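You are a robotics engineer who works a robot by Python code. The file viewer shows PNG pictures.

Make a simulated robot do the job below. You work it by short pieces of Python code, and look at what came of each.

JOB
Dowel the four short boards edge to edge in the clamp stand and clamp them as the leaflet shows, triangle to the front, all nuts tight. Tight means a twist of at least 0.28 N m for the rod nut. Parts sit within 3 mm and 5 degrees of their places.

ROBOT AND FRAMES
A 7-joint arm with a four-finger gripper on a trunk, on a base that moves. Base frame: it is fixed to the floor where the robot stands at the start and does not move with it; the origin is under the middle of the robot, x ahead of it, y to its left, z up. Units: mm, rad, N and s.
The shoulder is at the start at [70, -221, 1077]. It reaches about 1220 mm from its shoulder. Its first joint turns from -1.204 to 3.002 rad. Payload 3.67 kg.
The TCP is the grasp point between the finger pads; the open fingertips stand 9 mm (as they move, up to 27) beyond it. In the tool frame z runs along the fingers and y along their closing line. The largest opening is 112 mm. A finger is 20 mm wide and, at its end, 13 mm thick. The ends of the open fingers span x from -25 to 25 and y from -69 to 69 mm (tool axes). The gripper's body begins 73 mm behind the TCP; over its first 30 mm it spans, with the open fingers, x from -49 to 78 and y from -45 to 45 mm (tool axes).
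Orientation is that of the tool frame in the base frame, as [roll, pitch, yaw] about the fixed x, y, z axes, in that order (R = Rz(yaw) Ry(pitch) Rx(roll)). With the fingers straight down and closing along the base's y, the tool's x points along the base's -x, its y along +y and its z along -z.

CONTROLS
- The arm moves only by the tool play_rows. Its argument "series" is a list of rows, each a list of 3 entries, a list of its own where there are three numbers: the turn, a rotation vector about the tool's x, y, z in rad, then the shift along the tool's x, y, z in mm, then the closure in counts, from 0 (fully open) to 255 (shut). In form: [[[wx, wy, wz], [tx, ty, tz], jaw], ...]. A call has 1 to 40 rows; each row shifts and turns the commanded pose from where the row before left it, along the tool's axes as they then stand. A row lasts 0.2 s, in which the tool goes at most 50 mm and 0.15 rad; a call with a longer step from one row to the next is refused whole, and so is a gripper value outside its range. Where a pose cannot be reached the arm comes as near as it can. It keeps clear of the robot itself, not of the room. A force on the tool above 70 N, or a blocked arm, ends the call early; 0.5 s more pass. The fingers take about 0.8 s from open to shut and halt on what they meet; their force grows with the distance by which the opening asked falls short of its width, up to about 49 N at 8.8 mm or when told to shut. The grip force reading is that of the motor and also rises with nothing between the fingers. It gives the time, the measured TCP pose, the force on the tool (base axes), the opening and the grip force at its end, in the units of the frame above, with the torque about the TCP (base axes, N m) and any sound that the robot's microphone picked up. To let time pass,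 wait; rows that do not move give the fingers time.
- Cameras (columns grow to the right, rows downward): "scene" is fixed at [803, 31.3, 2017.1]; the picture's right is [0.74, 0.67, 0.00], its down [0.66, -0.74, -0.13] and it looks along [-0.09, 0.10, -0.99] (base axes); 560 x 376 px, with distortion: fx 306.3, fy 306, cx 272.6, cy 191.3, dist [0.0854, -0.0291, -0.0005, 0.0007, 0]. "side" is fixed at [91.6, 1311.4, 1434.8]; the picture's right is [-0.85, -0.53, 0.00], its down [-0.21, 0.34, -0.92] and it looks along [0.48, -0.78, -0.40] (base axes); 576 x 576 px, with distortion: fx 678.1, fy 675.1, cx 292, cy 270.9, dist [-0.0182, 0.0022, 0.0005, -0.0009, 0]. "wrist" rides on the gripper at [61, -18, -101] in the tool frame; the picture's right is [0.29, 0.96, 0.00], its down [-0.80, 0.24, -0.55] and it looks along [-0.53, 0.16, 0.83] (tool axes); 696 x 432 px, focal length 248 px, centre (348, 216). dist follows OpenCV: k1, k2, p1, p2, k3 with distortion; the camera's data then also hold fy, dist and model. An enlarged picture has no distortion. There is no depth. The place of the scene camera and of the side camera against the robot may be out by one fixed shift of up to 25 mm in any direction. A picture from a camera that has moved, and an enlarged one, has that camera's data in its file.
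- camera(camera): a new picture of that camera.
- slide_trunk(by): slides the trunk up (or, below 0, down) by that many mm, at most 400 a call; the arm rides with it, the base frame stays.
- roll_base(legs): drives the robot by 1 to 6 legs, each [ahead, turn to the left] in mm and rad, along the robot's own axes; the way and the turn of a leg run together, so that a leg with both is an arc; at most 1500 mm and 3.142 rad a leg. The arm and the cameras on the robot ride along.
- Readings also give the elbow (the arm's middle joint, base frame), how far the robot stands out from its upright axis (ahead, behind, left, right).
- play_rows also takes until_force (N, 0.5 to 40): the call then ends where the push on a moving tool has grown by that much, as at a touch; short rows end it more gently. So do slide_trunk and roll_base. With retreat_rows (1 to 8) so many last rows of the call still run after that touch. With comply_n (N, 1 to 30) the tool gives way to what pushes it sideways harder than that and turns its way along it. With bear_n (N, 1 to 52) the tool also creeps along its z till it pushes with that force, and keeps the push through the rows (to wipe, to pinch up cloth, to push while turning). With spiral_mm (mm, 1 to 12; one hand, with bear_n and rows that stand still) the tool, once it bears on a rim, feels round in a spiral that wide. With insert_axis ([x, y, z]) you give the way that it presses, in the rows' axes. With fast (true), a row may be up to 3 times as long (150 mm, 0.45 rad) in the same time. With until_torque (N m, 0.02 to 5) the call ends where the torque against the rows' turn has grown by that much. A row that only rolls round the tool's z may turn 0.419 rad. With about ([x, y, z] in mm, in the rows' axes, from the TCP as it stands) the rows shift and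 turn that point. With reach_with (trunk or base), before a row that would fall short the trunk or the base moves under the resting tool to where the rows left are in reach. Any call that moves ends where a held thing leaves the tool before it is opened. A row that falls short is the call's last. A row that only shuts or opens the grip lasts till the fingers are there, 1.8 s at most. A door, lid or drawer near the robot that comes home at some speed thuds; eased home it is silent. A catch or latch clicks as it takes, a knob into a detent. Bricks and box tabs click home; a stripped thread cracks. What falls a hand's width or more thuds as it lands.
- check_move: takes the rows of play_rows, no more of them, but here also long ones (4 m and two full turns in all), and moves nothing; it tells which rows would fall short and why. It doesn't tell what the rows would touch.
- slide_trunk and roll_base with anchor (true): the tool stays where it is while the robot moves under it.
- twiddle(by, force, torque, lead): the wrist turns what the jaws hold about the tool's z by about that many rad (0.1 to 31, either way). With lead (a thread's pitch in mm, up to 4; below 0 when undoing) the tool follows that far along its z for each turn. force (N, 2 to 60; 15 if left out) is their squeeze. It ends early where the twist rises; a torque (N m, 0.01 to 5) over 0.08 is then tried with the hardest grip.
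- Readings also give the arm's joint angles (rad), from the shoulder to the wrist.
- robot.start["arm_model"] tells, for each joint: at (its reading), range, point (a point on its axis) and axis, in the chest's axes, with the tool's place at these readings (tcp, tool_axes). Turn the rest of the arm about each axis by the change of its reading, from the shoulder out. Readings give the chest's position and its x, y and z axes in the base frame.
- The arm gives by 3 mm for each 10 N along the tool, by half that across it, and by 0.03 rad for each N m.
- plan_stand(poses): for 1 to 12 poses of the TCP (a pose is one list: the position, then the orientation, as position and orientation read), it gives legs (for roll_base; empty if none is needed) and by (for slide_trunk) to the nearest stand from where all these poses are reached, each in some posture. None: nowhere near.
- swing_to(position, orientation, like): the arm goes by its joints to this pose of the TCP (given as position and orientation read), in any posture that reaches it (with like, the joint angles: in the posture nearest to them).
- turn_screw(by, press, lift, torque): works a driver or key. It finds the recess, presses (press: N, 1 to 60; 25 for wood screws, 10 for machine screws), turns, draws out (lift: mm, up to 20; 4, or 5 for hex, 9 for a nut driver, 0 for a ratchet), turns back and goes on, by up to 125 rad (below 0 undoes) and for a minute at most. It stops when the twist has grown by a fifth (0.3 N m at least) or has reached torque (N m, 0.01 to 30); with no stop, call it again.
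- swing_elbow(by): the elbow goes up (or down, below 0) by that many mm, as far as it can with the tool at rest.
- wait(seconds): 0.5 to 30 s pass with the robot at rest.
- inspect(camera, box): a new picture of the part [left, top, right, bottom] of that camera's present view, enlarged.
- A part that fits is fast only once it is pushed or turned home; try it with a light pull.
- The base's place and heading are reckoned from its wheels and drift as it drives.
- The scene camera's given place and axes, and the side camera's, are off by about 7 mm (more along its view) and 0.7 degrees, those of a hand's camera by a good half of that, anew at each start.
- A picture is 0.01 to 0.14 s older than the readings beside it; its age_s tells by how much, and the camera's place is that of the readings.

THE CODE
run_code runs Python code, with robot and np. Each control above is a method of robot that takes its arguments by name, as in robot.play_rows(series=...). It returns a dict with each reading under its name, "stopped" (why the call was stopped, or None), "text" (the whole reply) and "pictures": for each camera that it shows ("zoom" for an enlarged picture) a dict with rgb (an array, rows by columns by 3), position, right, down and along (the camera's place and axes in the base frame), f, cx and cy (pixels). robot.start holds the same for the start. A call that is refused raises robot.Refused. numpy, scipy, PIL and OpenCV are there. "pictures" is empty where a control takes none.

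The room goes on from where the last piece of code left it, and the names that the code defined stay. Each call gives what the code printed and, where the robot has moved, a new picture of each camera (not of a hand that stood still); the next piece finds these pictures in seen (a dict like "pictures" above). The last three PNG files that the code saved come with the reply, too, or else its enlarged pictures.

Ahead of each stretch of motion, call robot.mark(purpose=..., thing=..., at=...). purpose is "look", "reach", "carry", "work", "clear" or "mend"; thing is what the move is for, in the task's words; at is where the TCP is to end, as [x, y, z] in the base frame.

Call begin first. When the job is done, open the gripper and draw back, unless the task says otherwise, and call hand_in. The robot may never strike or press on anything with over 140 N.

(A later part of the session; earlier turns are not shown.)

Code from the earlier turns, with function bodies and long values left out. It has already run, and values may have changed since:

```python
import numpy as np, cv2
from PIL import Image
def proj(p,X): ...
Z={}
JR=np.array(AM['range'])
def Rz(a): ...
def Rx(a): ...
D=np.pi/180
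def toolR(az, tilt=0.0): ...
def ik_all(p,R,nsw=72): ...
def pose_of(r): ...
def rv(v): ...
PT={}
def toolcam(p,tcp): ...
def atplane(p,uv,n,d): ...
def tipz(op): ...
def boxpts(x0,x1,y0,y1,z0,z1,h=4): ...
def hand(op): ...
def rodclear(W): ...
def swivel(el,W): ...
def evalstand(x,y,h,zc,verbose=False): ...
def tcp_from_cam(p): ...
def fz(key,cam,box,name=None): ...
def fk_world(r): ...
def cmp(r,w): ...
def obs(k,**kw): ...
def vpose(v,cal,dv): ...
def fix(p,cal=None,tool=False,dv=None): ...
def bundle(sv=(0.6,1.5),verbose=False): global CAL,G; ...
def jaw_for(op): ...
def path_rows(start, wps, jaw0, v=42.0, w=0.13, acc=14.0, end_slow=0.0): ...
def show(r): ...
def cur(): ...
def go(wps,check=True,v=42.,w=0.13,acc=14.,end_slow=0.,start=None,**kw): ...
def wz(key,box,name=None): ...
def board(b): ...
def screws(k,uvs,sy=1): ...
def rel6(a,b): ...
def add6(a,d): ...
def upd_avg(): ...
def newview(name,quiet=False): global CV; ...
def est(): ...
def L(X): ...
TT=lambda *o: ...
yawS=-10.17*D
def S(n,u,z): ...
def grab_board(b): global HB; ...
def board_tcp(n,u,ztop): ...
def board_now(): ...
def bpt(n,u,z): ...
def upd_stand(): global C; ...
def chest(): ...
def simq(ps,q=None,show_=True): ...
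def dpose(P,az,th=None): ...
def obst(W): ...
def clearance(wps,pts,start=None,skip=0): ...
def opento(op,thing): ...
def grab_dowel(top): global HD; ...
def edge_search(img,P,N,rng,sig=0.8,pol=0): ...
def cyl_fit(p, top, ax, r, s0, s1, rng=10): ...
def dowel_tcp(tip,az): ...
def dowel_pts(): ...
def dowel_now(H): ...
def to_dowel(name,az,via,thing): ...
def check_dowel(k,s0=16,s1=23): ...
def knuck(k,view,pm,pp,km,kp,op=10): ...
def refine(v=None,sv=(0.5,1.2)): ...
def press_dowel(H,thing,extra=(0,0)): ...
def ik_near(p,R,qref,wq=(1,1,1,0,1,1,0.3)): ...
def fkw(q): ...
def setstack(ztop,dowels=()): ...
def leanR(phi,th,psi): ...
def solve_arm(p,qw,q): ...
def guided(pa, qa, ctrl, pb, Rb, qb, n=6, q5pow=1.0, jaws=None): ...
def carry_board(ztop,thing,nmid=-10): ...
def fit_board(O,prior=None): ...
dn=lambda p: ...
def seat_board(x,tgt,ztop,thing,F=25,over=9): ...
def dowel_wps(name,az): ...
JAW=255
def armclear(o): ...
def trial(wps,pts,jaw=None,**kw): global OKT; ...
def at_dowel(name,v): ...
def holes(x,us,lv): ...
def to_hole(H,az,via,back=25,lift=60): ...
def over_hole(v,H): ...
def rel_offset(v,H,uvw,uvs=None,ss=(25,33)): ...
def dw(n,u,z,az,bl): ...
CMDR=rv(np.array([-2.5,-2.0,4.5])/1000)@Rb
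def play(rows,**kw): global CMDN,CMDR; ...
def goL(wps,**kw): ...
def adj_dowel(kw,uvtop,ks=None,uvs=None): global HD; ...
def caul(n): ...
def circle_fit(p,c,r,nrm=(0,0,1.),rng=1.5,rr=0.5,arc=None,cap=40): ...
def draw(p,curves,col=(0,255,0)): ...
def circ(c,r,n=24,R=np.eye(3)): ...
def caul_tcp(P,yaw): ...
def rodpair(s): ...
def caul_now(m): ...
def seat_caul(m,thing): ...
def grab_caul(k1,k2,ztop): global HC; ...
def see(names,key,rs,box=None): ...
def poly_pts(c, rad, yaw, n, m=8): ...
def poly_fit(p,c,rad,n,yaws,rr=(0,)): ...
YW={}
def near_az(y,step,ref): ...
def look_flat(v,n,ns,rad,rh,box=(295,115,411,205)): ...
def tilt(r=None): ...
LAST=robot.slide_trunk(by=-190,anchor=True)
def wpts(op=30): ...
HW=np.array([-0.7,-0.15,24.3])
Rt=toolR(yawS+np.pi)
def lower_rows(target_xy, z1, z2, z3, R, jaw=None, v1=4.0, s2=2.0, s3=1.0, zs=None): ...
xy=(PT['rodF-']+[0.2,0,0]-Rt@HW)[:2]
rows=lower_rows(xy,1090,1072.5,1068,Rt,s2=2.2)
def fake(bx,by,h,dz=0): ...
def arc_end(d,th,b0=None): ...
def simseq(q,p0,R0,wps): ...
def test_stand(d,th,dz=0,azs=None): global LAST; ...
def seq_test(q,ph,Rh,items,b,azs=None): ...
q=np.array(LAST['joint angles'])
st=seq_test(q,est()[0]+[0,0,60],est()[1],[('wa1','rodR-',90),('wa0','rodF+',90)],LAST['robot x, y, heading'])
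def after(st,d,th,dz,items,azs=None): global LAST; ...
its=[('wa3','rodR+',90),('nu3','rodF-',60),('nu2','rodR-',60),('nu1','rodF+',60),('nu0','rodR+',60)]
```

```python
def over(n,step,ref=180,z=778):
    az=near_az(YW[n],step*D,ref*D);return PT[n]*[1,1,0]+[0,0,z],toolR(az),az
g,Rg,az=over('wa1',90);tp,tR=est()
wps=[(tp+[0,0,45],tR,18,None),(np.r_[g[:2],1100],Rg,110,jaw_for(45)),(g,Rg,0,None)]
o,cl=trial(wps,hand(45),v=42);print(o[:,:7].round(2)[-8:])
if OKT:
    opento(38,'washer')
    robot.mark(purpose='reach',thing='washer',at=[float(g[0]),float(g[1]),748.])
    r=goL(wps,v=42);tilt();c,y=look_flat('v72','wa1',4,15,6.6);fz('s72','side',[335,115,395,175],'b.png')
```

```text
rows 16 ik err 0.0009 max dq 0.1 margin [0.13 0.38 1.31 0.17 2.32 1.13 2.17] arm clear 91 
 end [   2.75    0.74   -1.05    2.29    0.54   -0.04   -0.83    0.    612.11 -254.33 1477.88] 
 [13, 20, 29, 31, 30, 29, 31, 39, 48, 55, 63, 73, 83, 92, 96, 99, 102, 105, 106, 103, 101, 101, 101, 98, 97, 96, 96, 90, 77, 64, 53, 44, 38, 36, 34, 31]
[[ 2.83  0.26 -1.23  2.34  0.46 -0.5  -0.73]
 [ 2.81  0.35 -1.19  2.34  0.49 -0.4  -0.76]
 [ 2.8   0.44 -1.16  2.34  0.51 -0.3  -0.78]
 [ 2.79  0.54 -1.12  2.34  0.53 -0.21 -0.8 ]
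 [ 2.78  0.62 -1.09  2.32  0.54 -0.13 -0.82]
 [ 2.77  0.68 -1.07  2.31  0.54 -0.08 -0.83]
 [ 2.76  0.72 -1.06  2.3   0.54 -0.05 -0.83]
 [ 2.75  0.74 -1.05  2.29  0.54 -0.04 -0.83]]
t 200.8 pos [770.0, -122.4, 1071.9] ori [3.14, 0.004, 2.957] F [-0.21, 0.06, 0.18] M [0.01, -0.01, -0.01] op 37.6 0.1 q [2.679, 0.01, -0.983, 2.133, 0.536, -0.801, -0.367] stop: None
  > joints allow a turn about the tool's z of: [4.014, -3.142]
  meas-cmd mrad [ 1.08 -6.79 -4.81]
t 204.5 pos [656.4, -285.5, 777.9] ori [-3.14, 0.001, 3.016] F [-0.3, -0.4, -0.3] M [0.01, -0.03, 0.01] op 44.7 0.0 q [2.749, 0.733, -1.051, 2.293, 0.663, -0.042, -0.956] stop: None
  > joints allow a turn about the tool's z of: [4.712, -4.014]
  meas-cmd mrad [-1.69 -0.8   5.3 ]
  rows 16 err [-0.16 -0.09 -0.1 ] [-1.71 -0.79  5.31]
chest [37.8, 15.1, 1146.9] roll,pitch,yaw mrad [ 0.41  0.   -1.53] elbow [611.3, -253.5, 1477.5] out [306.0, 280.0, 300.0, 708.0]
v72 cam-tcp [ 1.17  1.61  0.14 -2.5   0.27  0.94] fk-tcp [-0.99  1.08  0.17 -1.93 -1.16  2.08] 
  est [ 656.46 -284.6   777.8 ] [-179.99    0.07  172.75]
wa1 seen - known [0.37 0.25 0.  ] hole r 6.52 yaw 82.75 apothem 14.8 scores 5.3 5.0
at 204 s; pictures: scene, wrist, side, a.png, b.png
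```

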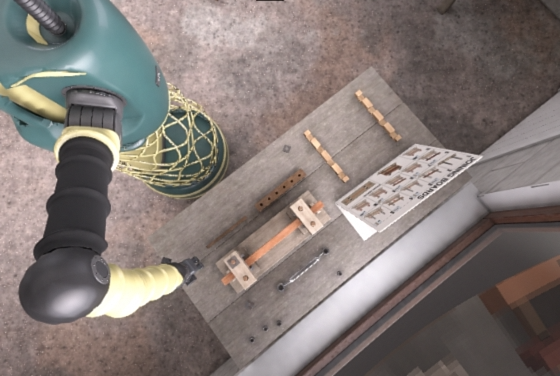

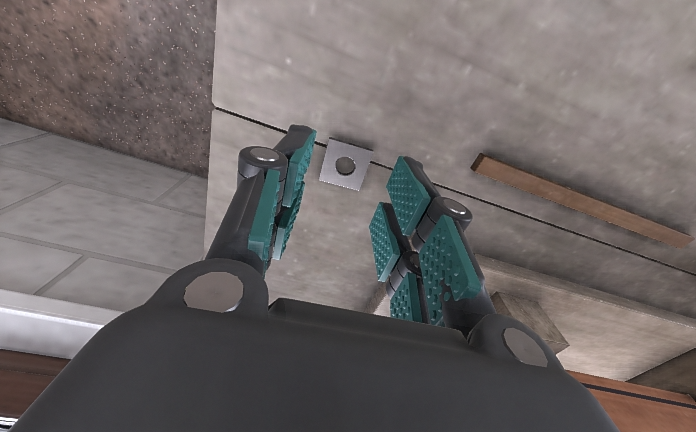

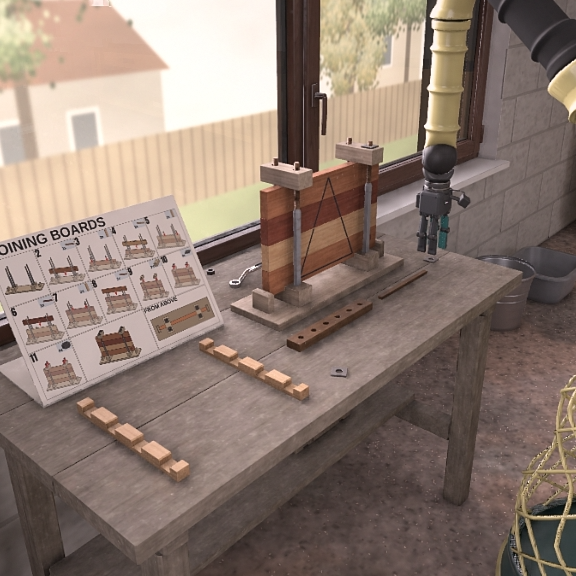

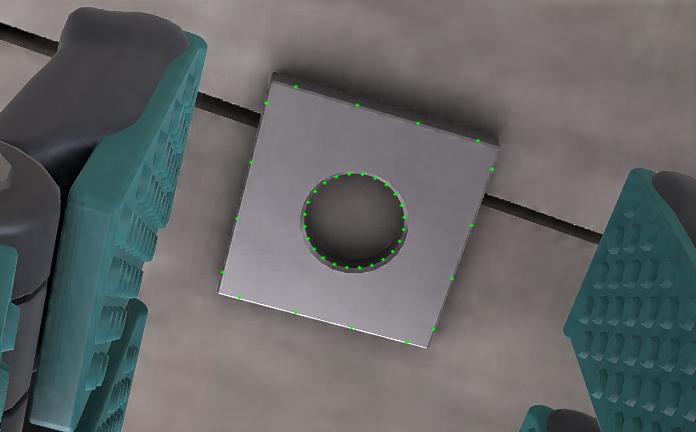

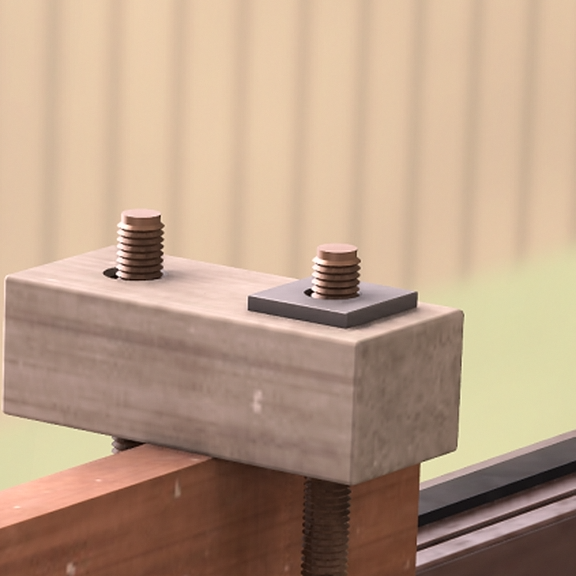

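```python
def pick_flat(c,az,op_in,op_close,zt=747.3):
    Rw=toolR(az)
    rows,ps=path_rows(est(),[(np.r_[c[:2],762.],Rw,8,jaw_for(op_in+2)),(np.r_[c[:2],zt+2],Rw,0,jaw_for(op_in))],JAW,v=5,acc=3,w=0.05)
    rows+= [[[0,0,0],[0,0,0.8],jaw_for(op_in)]]*7
    rows+= [[[0,0,0],[0,0,-1.8],jaw_for(op_in-3)],[[0,0,0],[0,0,0],jaw_for(op_close)],[[0,0,0],[0,0,0],jaw_for(op_close)]]
    return play(rows,until_force=2.5,retreat_rows=3)
r=pick_flat(c,172.7*D,41,26);newview('v73');wz('v73z',[280,130,420,230],'a.png')
pt=fix(Z['v73z'],tool=True);o=circle_fit(pt,[0,0,24.3],6.6,rng=3,rr=0.2);print(o);Image.fromarray(draw(pt,[circ(o[0],o[1])])).save('a.png')
```

```text
t 208.1 pos [657.2, -284.4, 747.7] ori [3.138, -0.001, 3.01] F [-0.04, -0.13, 0.3] M [0.03, -0.01, 0.0] op 30.1 20.2 q [2.735, 0.803, -1.026, 2.269, 0.653, 0.005, -0.951] stop: None
  > joints allow a turn about the tool's z of: [6.109, -5.585]
  > a touch in row 11; it went on from row 16
  meas-cmd mrad [ 3.72 -0.63 -0.78]
v73 cam-tcp [ 0.21 -1.01 -0.44  4.07  1.47  0.1 ] fk-tcp [ 1.08  0.13 -0.44  1.65  1.13  1.53] 
  est [ 656.74 -284.64  747.99] [179.9   -0.11 172.43]
(array([ 1.17, -0.26, 24.3 ]), np.float64(6.519352649235943), np.float64(4.834122819978783))
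at 208 s; pictures: scene, wrist, side, a.png
```

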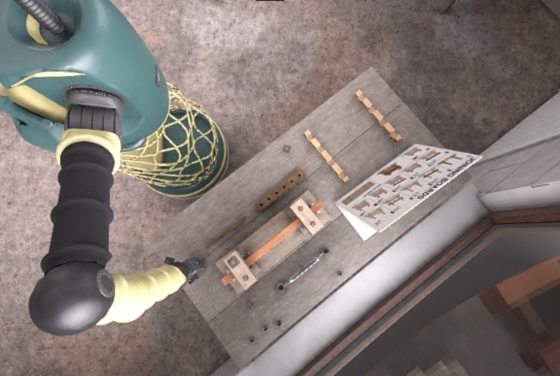

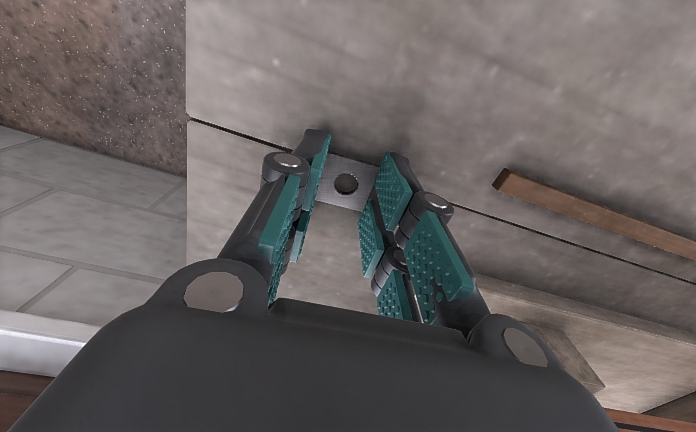

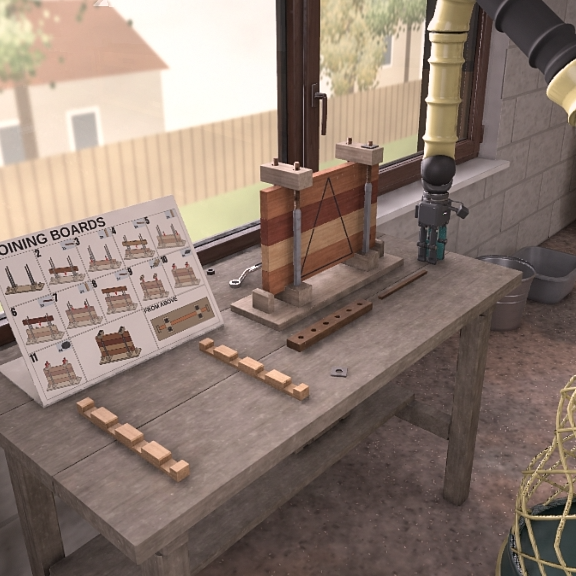

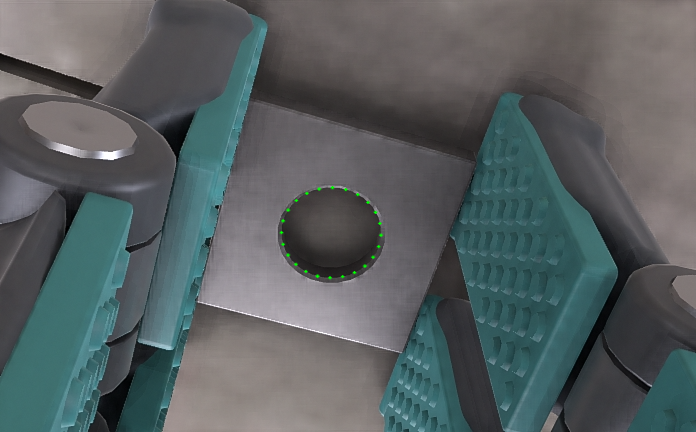

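```python
HW=np.array([1.0,-0.2,24.3])
def carry_to(rodn,H,Rt,gap,pts,thing,zend,zup=1110,blend=90,do=True,mid=None):
    tp,tR=est();rod=PT[rodn];hov=rod+[0,0,gap]-Rt@H
    wps=[(tp+[0,0,25],tR,15,None),(np.r_[tp[:2] if mid is None else mid,zup],Rt,blend,None),(np.r_[hov[:2],zup+15],Rt,40,None),(hov,Rt,0,None)]
    o,cl=trial(wps,pts,v=40)
    if OKT and do and cl[3:].min()>=8:
        robot.mark(purpose='carry',thing=thing,at=[float(hov[0]),float(hov[1]),zend]);goL(wps,v=40);tilt();return True
    print('NOT MOVED');return False
if carry_to('rodR-',HW,Rt,15.5,wpts(),'washer',1072.):
    newview('v74');a=wz('v74z',[280,120,420,220],'a.png');b=fz('s74','side',[320,105,400,185],'b.png')
    tp,tR=est();p=fix(a)
    o2=circle_fit(p,PT['rodR-'],5.2,rng=3,rr=0.01,arc=lambda d:d[:,1]>12);print('rod',o2[0]-PT['rodR-'],o2[1:],'in tool',tR.T@(o2[0]-tp))
    o3=circle_fit(p,PT['rodF-'],5.1,rng=3,rr=0.2);print('rodF-',o3[0]-PT['rodF-'],o3[1:])
    Image.fromarray(draw(p,[circ(o2[0],5.2),circ(o3[0],o3[1]),circ(tp+tR@HW,6.6)])).save('a.png')
```

```text
rows 18 ik err 0.0007 max dq 0.1 margin [0.21 0.37 1.23 0.17 2.17 0.98 2.05] arm clear 90 
 end [   2.51   -0.01   -1.12    1.97    0.7    -1.     -0.5     0.    489.49  111.7  1555.68] 
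 [9, 24, 38, 42, 45, 49, 58, 68, 80, 93, 96, 96, 96, 98, 101, 104, 105, 106, 110, 112, 111, 110, 108, 105, 102, 97, 90, 82, 74, 66, 59, 52, 44, 39, 37, 37, 37, 32, 19, 12]
t 212.2 pos [830.4, -133.4, 1097.6] ori [-3.139, 0.0, 2.966] F [-0.9, -0.4, 0.0] M [-0.04, 0.02, -0.04] op 30.1 19.6 q [2.536, -0.002, -1.094, 1.969, 0.654, -0.976, -0.468] stop: None
  > joints allow a turn about the tool's z of: [3.84, -3.142]
  meas-cmd mrad [-2.56  0.43  1.9 ]
  rows 18 err [-0.35 -0.77 -0.7 ] [-2.55  0.46  1.91]
chest [36.2, 15.6, 1146.9] roll,pitch,yaw mrad [ 0.41  0.   -1.39] elbow [483.9, 97.2, 1564.9] out [517.0, 280.0, 300.0, 718.0]
v74 cam-tcp [-0.46  0.01 -2.79 -0.29  1.05  1.98] fk-tcp [ 1.11  0.81 -1.98  0.42 -1.35 -0.87] 
  est [ 830.24 -133.09 1099.19] [-179.85    0.01  169.92]
rod [-0.29  0.28  0.  ] (np.float64(5.180000000000001), np.float64(5.986465644243481)) in tool [ 0.92  0.68 40.69]
rodF- [3.16 3.16 0.  ] (np.float64(4.738096782861611), np.float64(0.0))
at 212 s; pictures: scene, wrist, side, b.png, a.png
```

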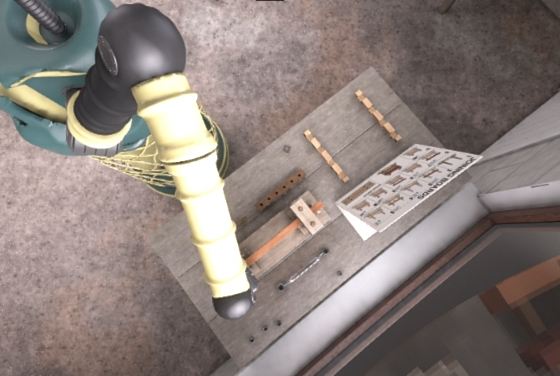

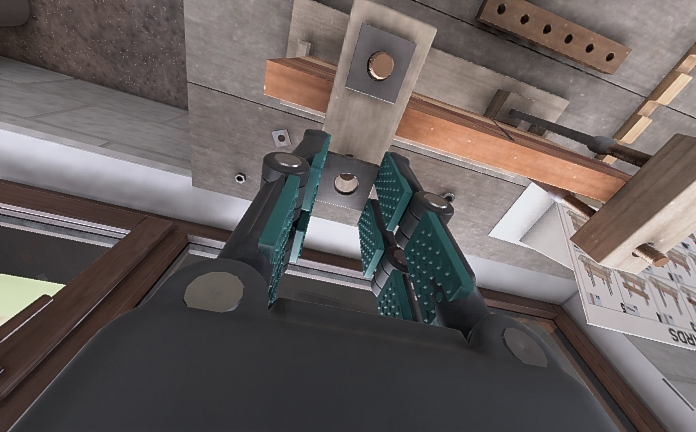

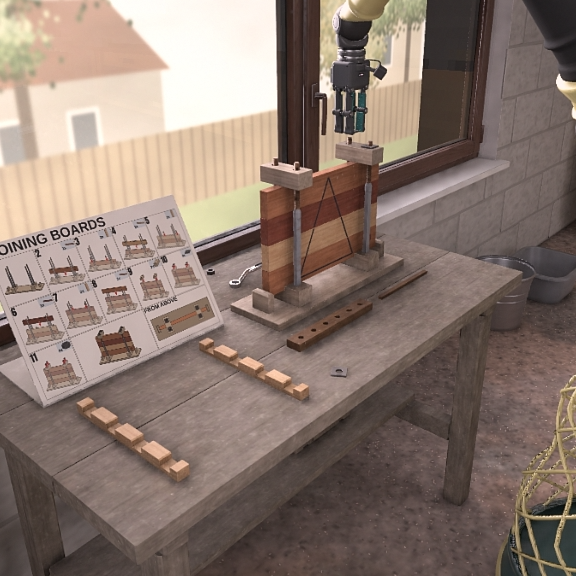

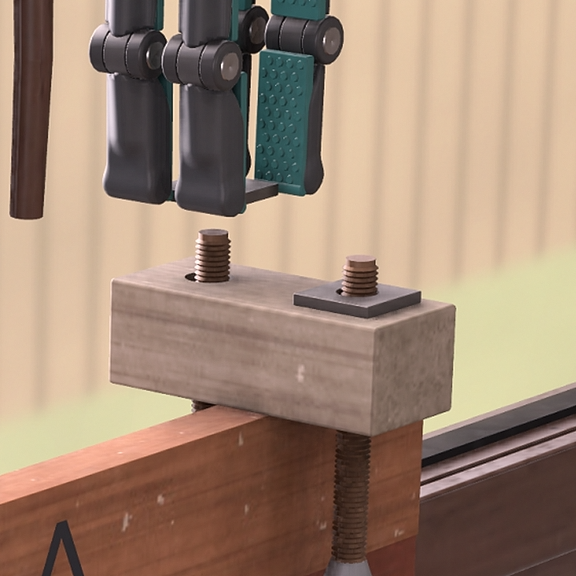

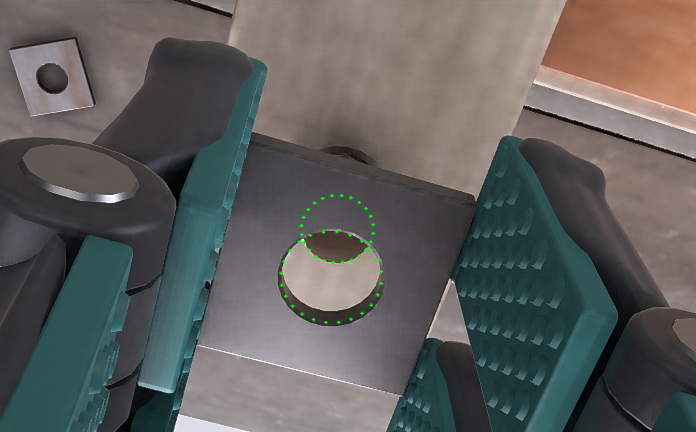

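```python
a=wz('v74y',[320,10,450,120]);p=fix(a)
o3=circle_fit(p,PT['rodF-'],5.1,rng=3,rr=0.3);print('rodF-',o3[0]-PT['rodF-'],o3[1:])
cw0=PT['rodF-']*[1,1,0]+[0,0,1047.3]
best=max((poly_fit(p,cw0+[dx,dy,0],15,4,yawS+np.arange(-3,3.1,0.5)*D)+(dx,dy) for dx in np.arange(-1.5,1.6,.5) for dy in np.arange(-1.5,1.6,.5)));print('washer',best[0],(best[1]-yawS)/D,best[2:])
Image.fromarray(draw(p,[circ(o3[0],o3[1]),poly_pts(cw0+[best[3],best[4],0],15,best[1],4,5)[0]])).save('c.png')
xy=(o2[0]-Rt@HW)[:2]
rows=lower_rows(xy,1090,1075,1069,Rt,s2=2.5,s3=0.9);print(len(rows))
r=play(rows,until_force=4);newview('v75');a=wz('v75z',[280,130,420,230],'a.png');b=fz('s75','side',[325,115,385,175],'b.png')
```

```text
rodF- [0.11 0.55 0.  ] (np.float64(4.978093538852227), np.float64(4.389325768167596))
washer 3.533191775569544 -0.5000000000000007 (15, np.float64(0.5), np.float64(0.5))
17
t 215.9 pos [831.1, -132.0, 1071.2] ori [-3.139, 0.0, 2.968] F [-1.2, -0.3, 3.1] M [0.03, 0.03, 0.0] op 30.1 20.2 q [2.517, 0.021, -1.07, 1.984, 0.679, -0.93, -0.483] stop: stopped in row 16: the force on the tool changed by as much as was asked; the commanded pose now lies on the row's line, as far along as the tool got
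  > joints allow a turn about the tool's z of: [3.84, -3.316]
  > stopped in row 16: the force on the tool changed by as much as was asked; the commanded pose now lies on the row's line, as far along as the tool got
  meas-cmd mrad [-4.74  0.73  5.12]
v75 cam-tcp [-1.14  1.35 -0.19 -2.44  3.36  1.66] fk-tcp [ 0.55  0.06 -1.38 -1.03 -1.24  1.9 ] 
  est [ 831.37 -131.57 1071.72] [-179.92   -0.04  169.99]
at 216 s; pictures: scene, wrist, side, c.png, a.png, b.png
```

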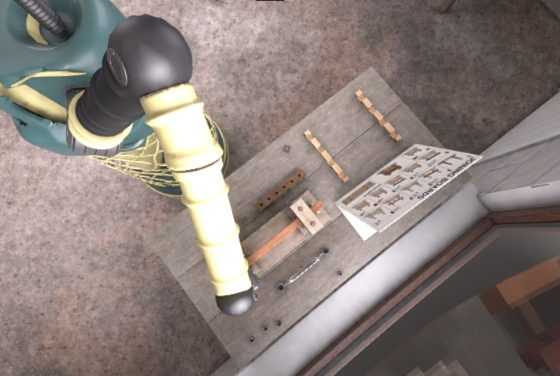

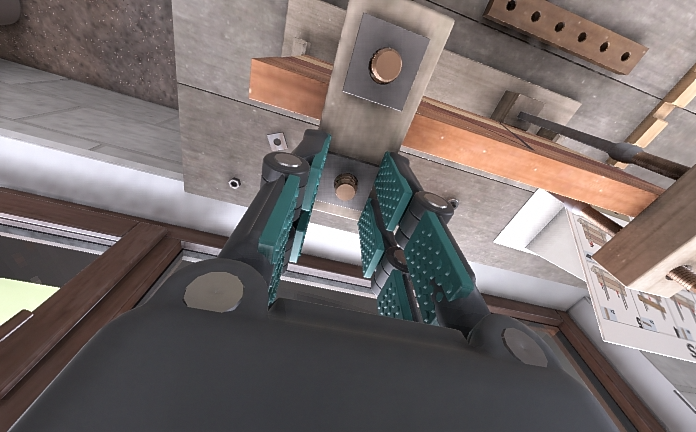

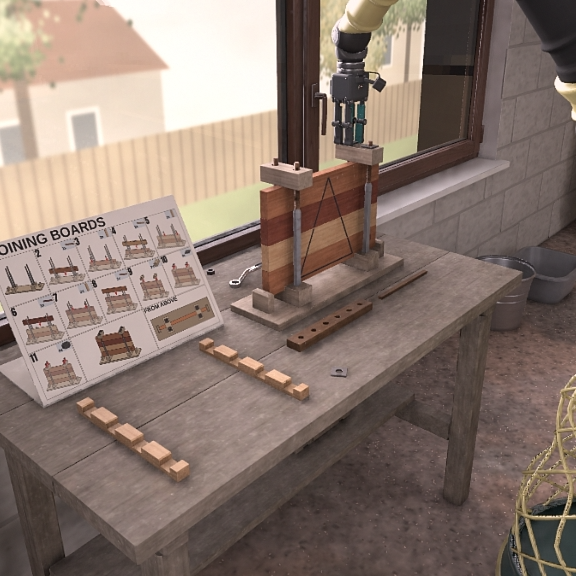

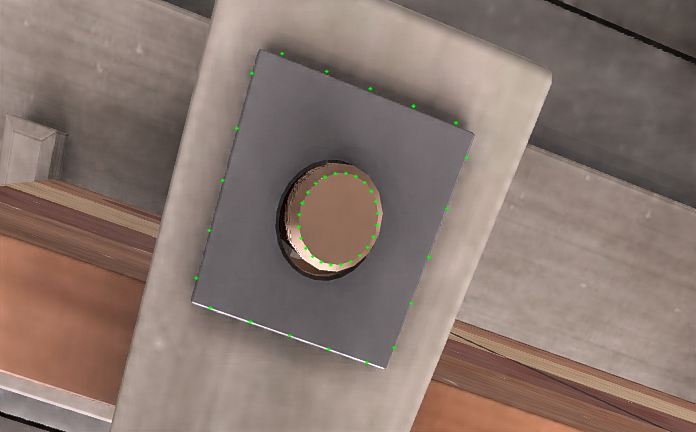

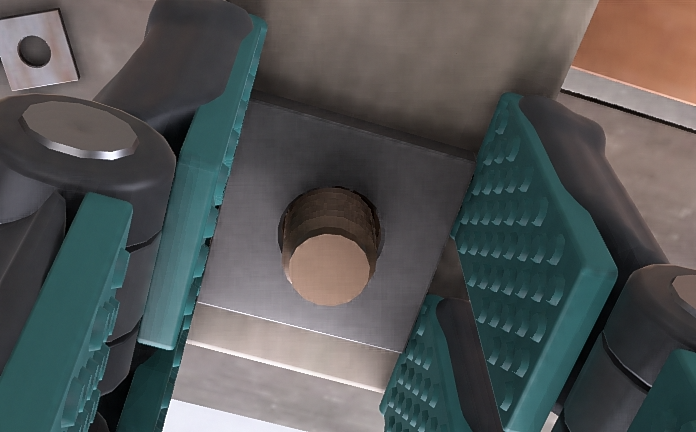

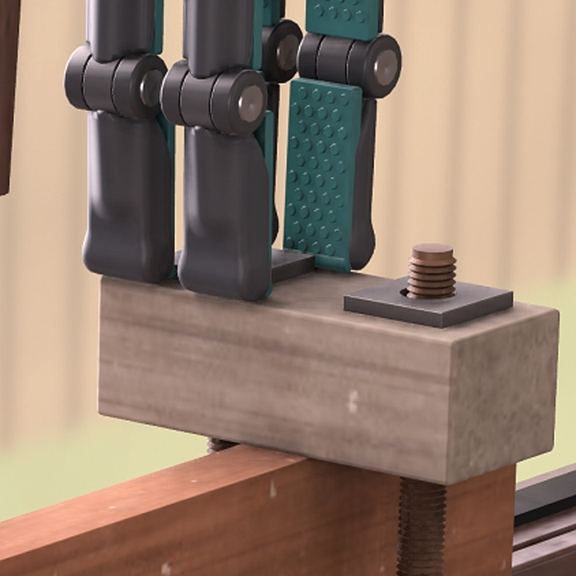

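```python
g,Rg,az=over('wa0',90);tp,tR=est();print(az/D,L(g))
wps=[(tp+[0,0,50],tR,18,None),(S(-130,60,1125),None,120,jaw_for(45)),(np.r_[g[:2],930],Rg,100,None),(g,Rg,0,None)]
o,cl=trial(wps,hand(45),v=44);print(o[:,:7].round(2)[::2])
s75=fz('s75','side',[325,115,385,175])
if OKT and cl[2:].min()>15:
    opento(38,'washer')
    robot.mark(purpose='reach',thing='washer',at=[float(g[0]),float(g[1]),748.])
    r=goL(wps,v=44);tilt();c,y=look_flat('v76','wa0',4,15,6.6);s76=fz('s76','side',[325,115,385,175],'b.png')
    Image.fromarray((s75['rgb']//2+s76['rgb']//2)).save('c.png')
```

```text
201.5 [-268.19  283.49  778.  ]
rows 21 ik err 0.0103 max dq 0.11 margin [0.3  0.   1.47 0.32 2.03 0.97 2.52] arm clear 184 
 end [   2.28   -0.25   -0.08    2.06    0.82   -0.31   -0.26    0.    442.07  280.03 1448.53] 
 [12, 19, 30, 37, 38, 38, 38, 40, 46, 53, 61, 69, 76, 84, 85, 76, 68, 63, 60, 61, 65, 70, 76, 79, 82, 87, 92, 97, 101, 105, 110, 115, 119, 126, 134, 141, 150, 158, 166, 173, 165, 152, 138, 124, 110, 97, 83, 68, 53, 38, 32]
[[ 2.52  0.02 -1.08  1.98  0.67 -0.95 -0.48]
 [ 2.55 -0.05 -1.1   1.98  0.65 -1.02 -0.44]
 [ 2.57 -0.2  -1.02  2.07  0.7  -1.03 -0.38]
 [ 2.59 -0.34 -0.92  2.14  0.75 -1.04 -0.3 ]
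 [ 2.64 -0.4  -0.75  2.18  0.78 -0.98 -0.24]
 [ 2.67 -0.4  -0.53  2.19  0.78 -0.86 -0.2 ]
 [ 2.64 -0.4  -0.36  2.18  0.8  -0.75 -0.21]
 [ 2.56 -0.38 -0.22  2.14  0.81 -0.63 -0.23]
 [ 2.43 -0.34 -0.13  2.1   0.82 -0.47 -0.25]
 [ 2.32 -0.28 -0.1   2.07  0.83 -0.36 -0.26]
 [ 2.28 -0.25 -0.08  2.06  0.82 -0.31 -0.26]]
at 216 s; pictures: 500_zoom.png
```

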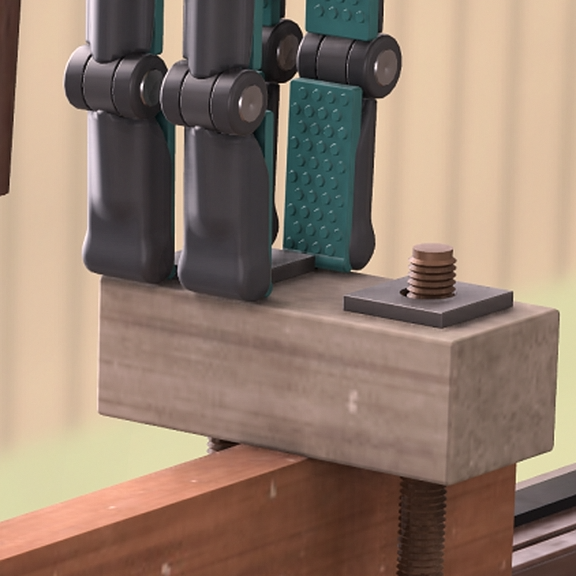

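```python
rows,_=path_rows((est()[0],CMDR),wps,JAW,v=44);ck=robot.check_move(series=rows);print(ck['text'])
if 'every row is in reach' in ck['text']:
    opento(38,'washer')
    robot.mark(purpose='reach',thing='washer',at=[float(g[0]),float(g[1]),748.])
    r=goL(wps,v=44);tilt();c,y=look_flat('v76','wa0',4,15,6.6);s76=fz('s76','side',[325,115,385,175],'b.png')
    Image.fromarray((s75['rgb']//2+s76['rgb']//2)).save('c.png')
```

```text
every row is in reach
t 216.6 pos [830.7, -132.4, 1071.1] ori [-3.139, -0.002, 2.968] F [-0.14, -0.26, 0.63] M [0.02, 0.01, 0.03] op 37.8 0.0 q [2.517, 0.021, -1.07, 1.986, 0.679, -0.93, -0.483] stop: None
  > joints allow a turn about the tool's z of: [3.84, -3.316]
  meas-cmd mrad [-4.39  2.7   5.13]
t 221.3 pos [608.7, 327.2, 777.4] ori [3.138, 0.0, -2.767] F [0.6, 0.9, 0.6] M [-0.04, -0.02, 0.01] op 45.2 0.0 q [2.288, -0.164, -0.019, 2.061, 0.529, -0.251, -0.007] stop: None
  > joints allow a turn about the tool's z of: [0.873, -4.538]
  meas-cmd mrad [ 3.35  1.29 -0.65]
  rows 21 err [-0.73  0.14 -0.6 ] [ 3.34  1.32 -0.65]
chest [36.6, 14.8, 1146.0] roll,pitch,yaw mrad [ 0.29  0.17 -1.53] elbow [478.2, 248.5, 1457.2] out [691.0, 280.0, 300.0, 300.0]
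v76 cam-tcp [ 0.11 -1.69 -0.57  0.65 -0.25 -0.05] fk-tcp [-0.43 -0.83 -0.03 -1.53 -1.56 -0.79] 
  est [609.11 326.46 777.6 ] [ 179.78    0.03 -158.52]
wa0 seen - known [-0.31  0.61  0.  ] hole r 6.56 yaw 22.0 apothem 14.9 scores 5.1 4.2
at 221 s; pictures: scene, wrist, side, a.png, b.png, c.png
```

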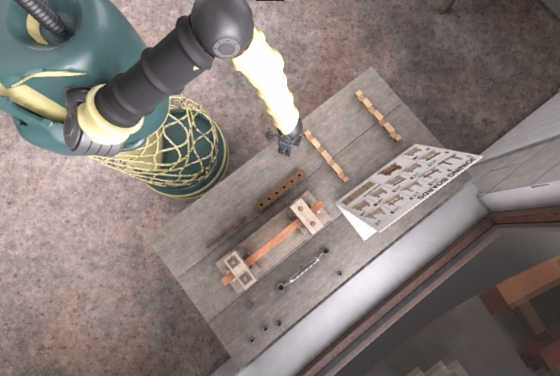

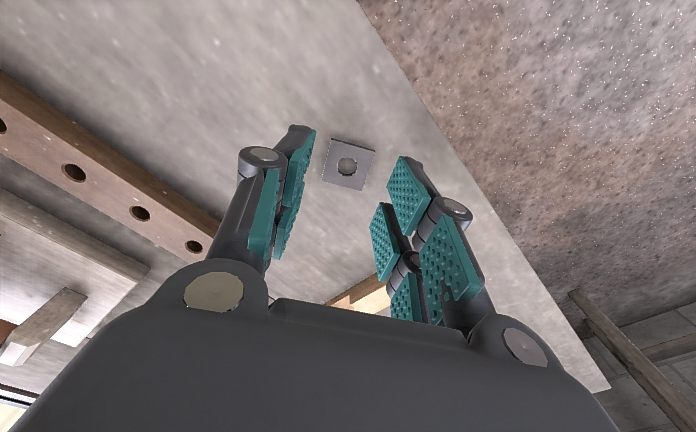

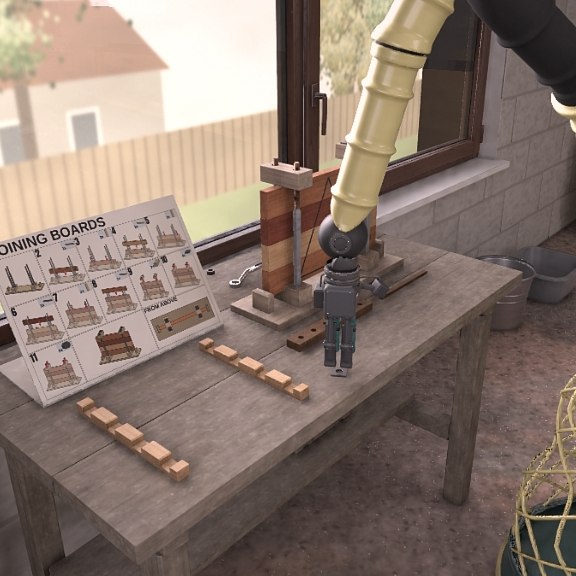

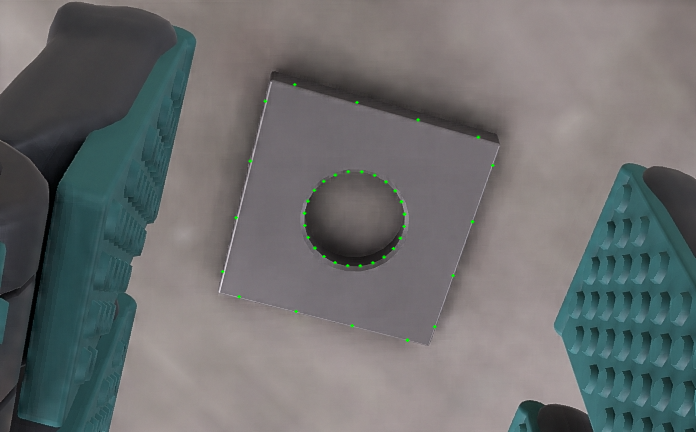

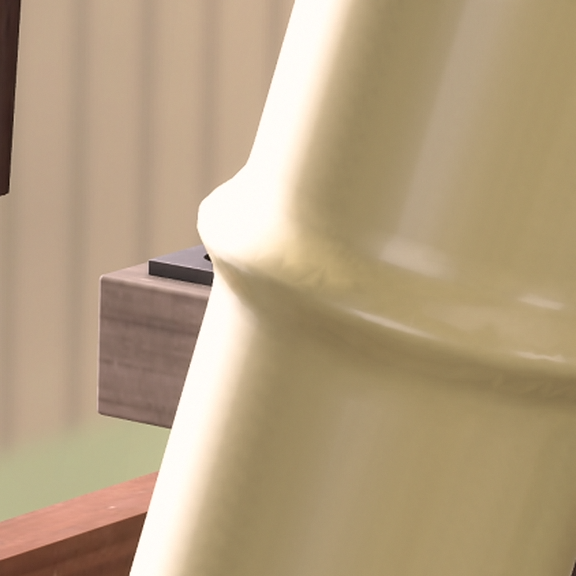

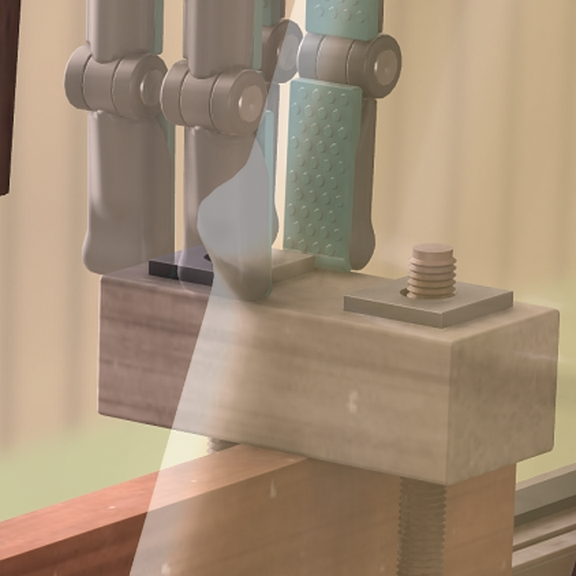

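```python
r=pick_flat(c,201.8*D,41,26);newview('v77');wz('v77z',[280,130,420,230],'a.png')
pt=fix(Z['v77z'],tool=True);o=circle_fit(pt,[0,0,24.3],6.6,rng=3,rr=0.2);print(o);Image.fromarray(draw(pt,[circ(o[0],o[1])])).save('a.png')
```

```text
t 225.2 pos [608.6, 327.1, 749.0] ori [3.139, -0.001, -2.76] F [0.13, -0.11, -0.09] M [0.02, -0.02, 0.0] op 30.2 19.9 q [2.231, -0.157, -0.014, 2.039, 0.525, -0.215, -0.01] stop: None
  > joints allow a turn about the tool's z of: [1.222, -4.538]
  > a touch in row 13; it went on from row 16
  meas-cmd mrad [5.32 2.52 0.85]
v77 cam-tcp [-0.51  0.8   0.09  3.25 -1.47 -0.44] fk-tcp [-0.43 -0.09  0.52  2.67 -1.12 -0.84] 
  est [608.8  327.44 748.8 ] [ 179.96   -0.01 -158.11]
(array([ 0.37, -0.26, 24.3 ]), np.float64(6.519352649235943), np.float64(4.142195263680295))
at 225 s; pictures: scene, wrist, side, a.png
```

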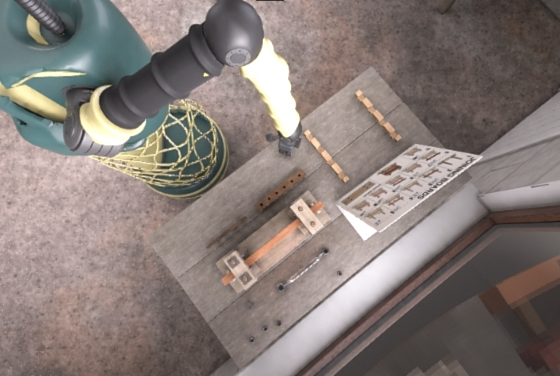

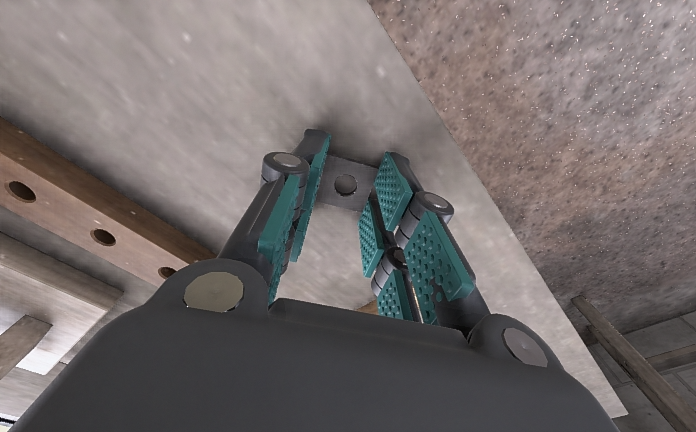

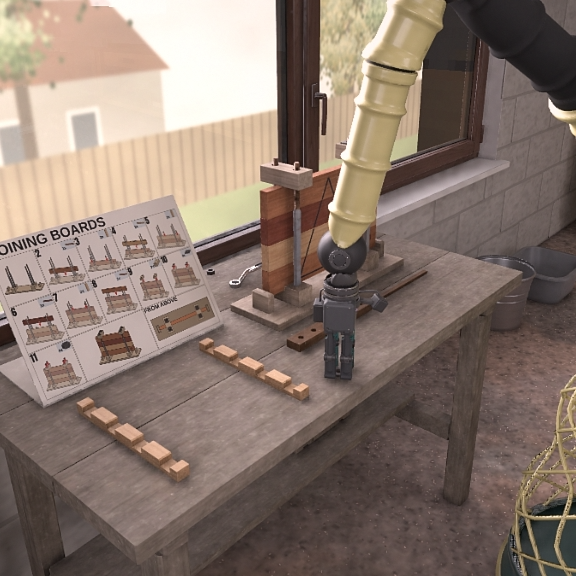

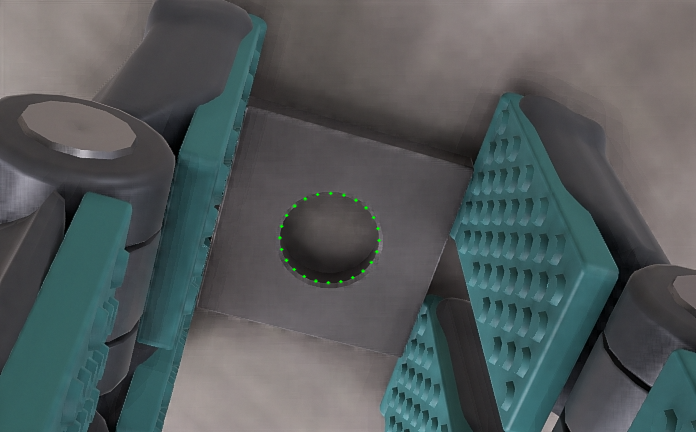

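```python
HW=np.array([0.2,-0.2,24.3])
def hover_look(v,rodn,other,H,rh=6.6):
    newview(v);a=wz(v+'z',[280,120,420,220]);tp,tR=est();p=fix(a)
    o2=circle_fit(p,PT[rodn],5.15,rng=3,rr=0.01,arc=lambda d:d[:,1]>12);print('rod',o2[0]-PT[rodn],o2[1:],'in tool',tR.T@(o2[0]-tp))
    im=draw(p,[circ(o2[0],5.15),circ(tp+tR@H,rh)])
    uv=proj(fix(Z[v]),PT[other])[0];b=fix(wz(v+'y',[uv[0]-70,max(0,uv[1]-50),uv[0]+70,max(0,uv[1]-50)+100]))
    o3=circle_fit(b,PT[other],5.0,rng=3,rr=0.2);print(other,o3[0]-PT[other],o3[1:])
    Image.fromarray(np.hstack([im,draw(b,[circ(o3[0],o3[1])])])).save('a.png');return o2[0],o3[0]
if carry_to('rodF+',HW,Rt,15.5,wpts(),'washer',1072.,mid=(690,240),blend=110):
    ra,rb=hover_look('v78','rodF+','rodR+',HW);b=fz('s78','side',[248,125,328,205],'b.png')
```

```text
rows 17 ik err 0.0007 max dq 0.08 margin [0.21 0.16 2.04 0.4  2.32 1.09 2.65] arm clear 161 
 end [   2.68   -0.04   -0.53    1.89    0.34   -0.88    0.26    0.    426.43   88.51 1597.43] 
 [10, 24, 39, 53, 66, 80, 94, 106, 117, 129, 141, 147, 142, 137, 132, 127, 123, 122, 122, 119, 116, 113, 109, 101, 93, 85, 77, 69, 62, 56, 51, 42, 37, 37, 37, 32, 19, 12]
t 229.0 pos [817.7, 134.2, 1098.5] ori [-3.139, 0.003, 2.966] F [0.7, -0.6, -0.7] M [-0.03, 0.03, -0.03] op 30.2 19.3 q [2.67, -0.052, -0.539, 1.895, 0.356, -0.887, 0.246] stop: None
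  > joints allow a turn about the tool's z of: [1.047, -4.363]
  meas-cmd mrad [-3.09 -2.52  1.93]
  rows 17 err [ 0.44 -0.13  0.05] [-3.08 -2.5   1.9 ]
chest [36.9, 14.8, 1145.8] roll,pitch,yaw mrad [ 0.41  0.41 -1.6 ] elbow [423.6, 95.3, 1595.5] out [713.0, 280.0, 300.0, 527.0]
v78 cam-tcp [-1.5   1.33  0.75 -1.01 -1.62 -0.29] fk-tcp [-0.02 -0.14  1.17 -0.34  0.92  0.92] 
  est [ 818.27  134.5  1097.86] [-179.88    0.19  169.93]
rod [-0.04 -0.56  0.  ] (np.float64(5.130000000000001), np.float64(5.563440935607553)) in tool [ 1.23 -1.02 39.21]
rodR+ [ 0.07 -0.55  0.  ] (np.float64(4.913613173711548), np.float64(4.714026474803772))
at 229 s; pictures: scene, wrist, side, a.png, b.png
```

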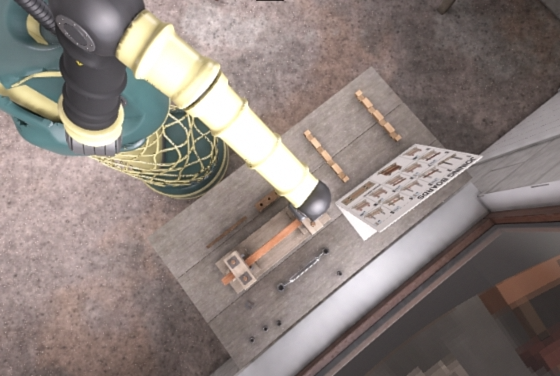

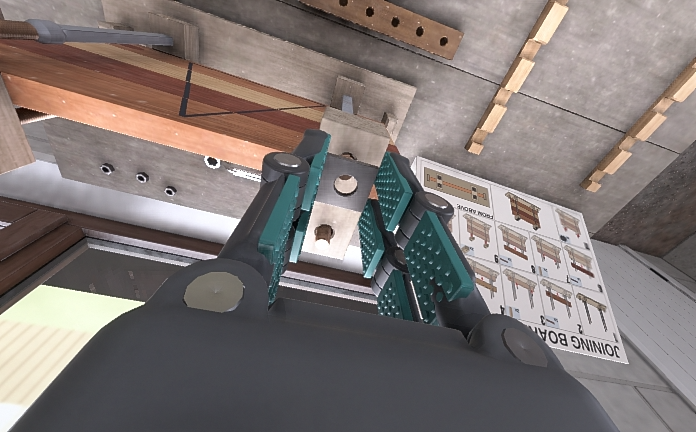

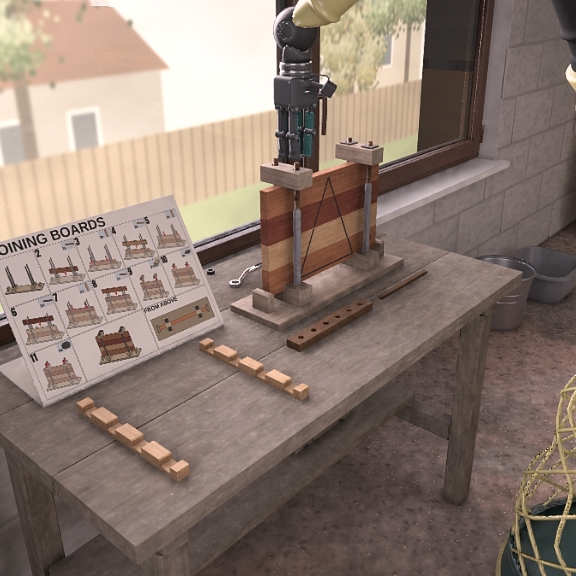

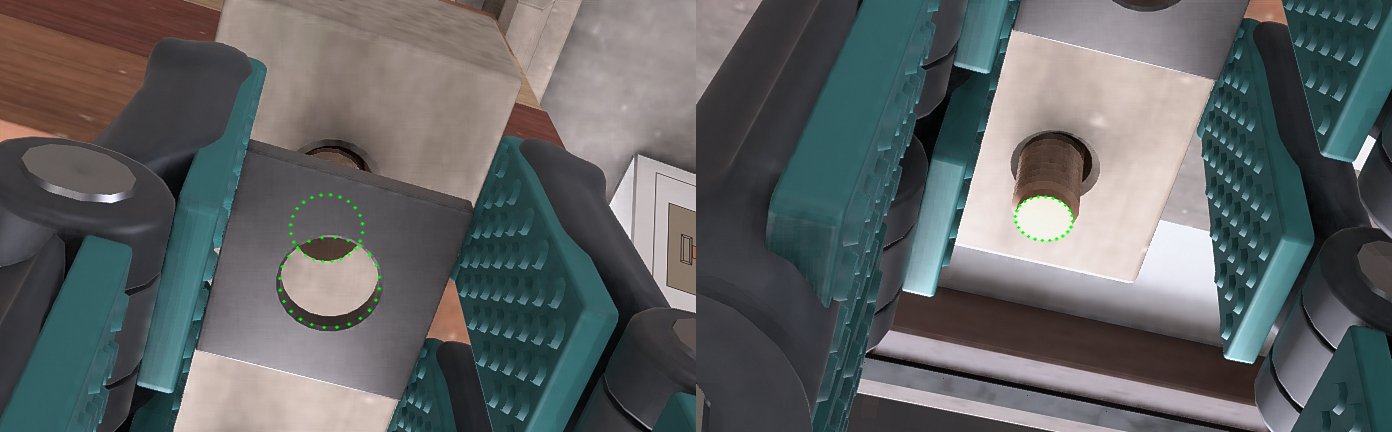

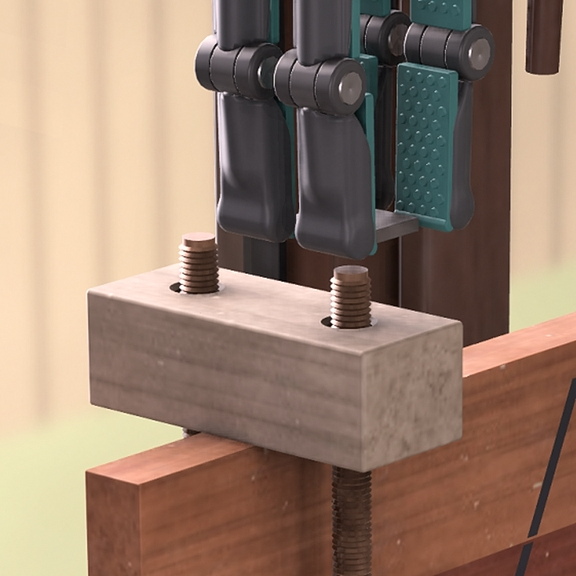

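```python
xy=(ra-Rt@HW)[:2]
rows=lower_rows(xy,1090,1075,1069,Rt,s2=2.5,s3=0.9)
r=play(rows,until_force=4);newview('v79');a=wz('v79z',[280,130,420,230],'a.png');b=fz('s79','side',[255,140,315,200],'b.png')
```

```text
t 232.9 pos [817.2, 133.8, 1073.1] ori [3.139, -0.005, 2.967] F [0.4, -0.7, 1.6] M [-0.04, -0.03, 0.01] op 30.2 18.6 q [2.649, -0.031, -0.525, 1.915, 0.365, -0.84, 0.237] stop: stopped in row 16: the force on the tool changed by as much as was asked; the commanded pose now lies on the row's line, as far along as the tool got
  > joints allow a turn about the tool's z of: [1.222, -4.363]
  > stopped in row 16: the force on the tool changed by as much as was asked; the commanded pose now lies on the row's line, as far along as the tool got
  meas-cmd mrad [1.25 2.06 4.29]
v79 cam-tcp [ 0.28  0.6   0.52  0.89 -0.99  2.01] fk-tcp [ 1.11 -1.09  1.11 -1.38 -1.4   1.42] 
  est [ 816.71  133.72 1072.56] [179.84  -0.24 169.93]
at 233 s; pictures: scene, wrist, side, a.png, b.png
```

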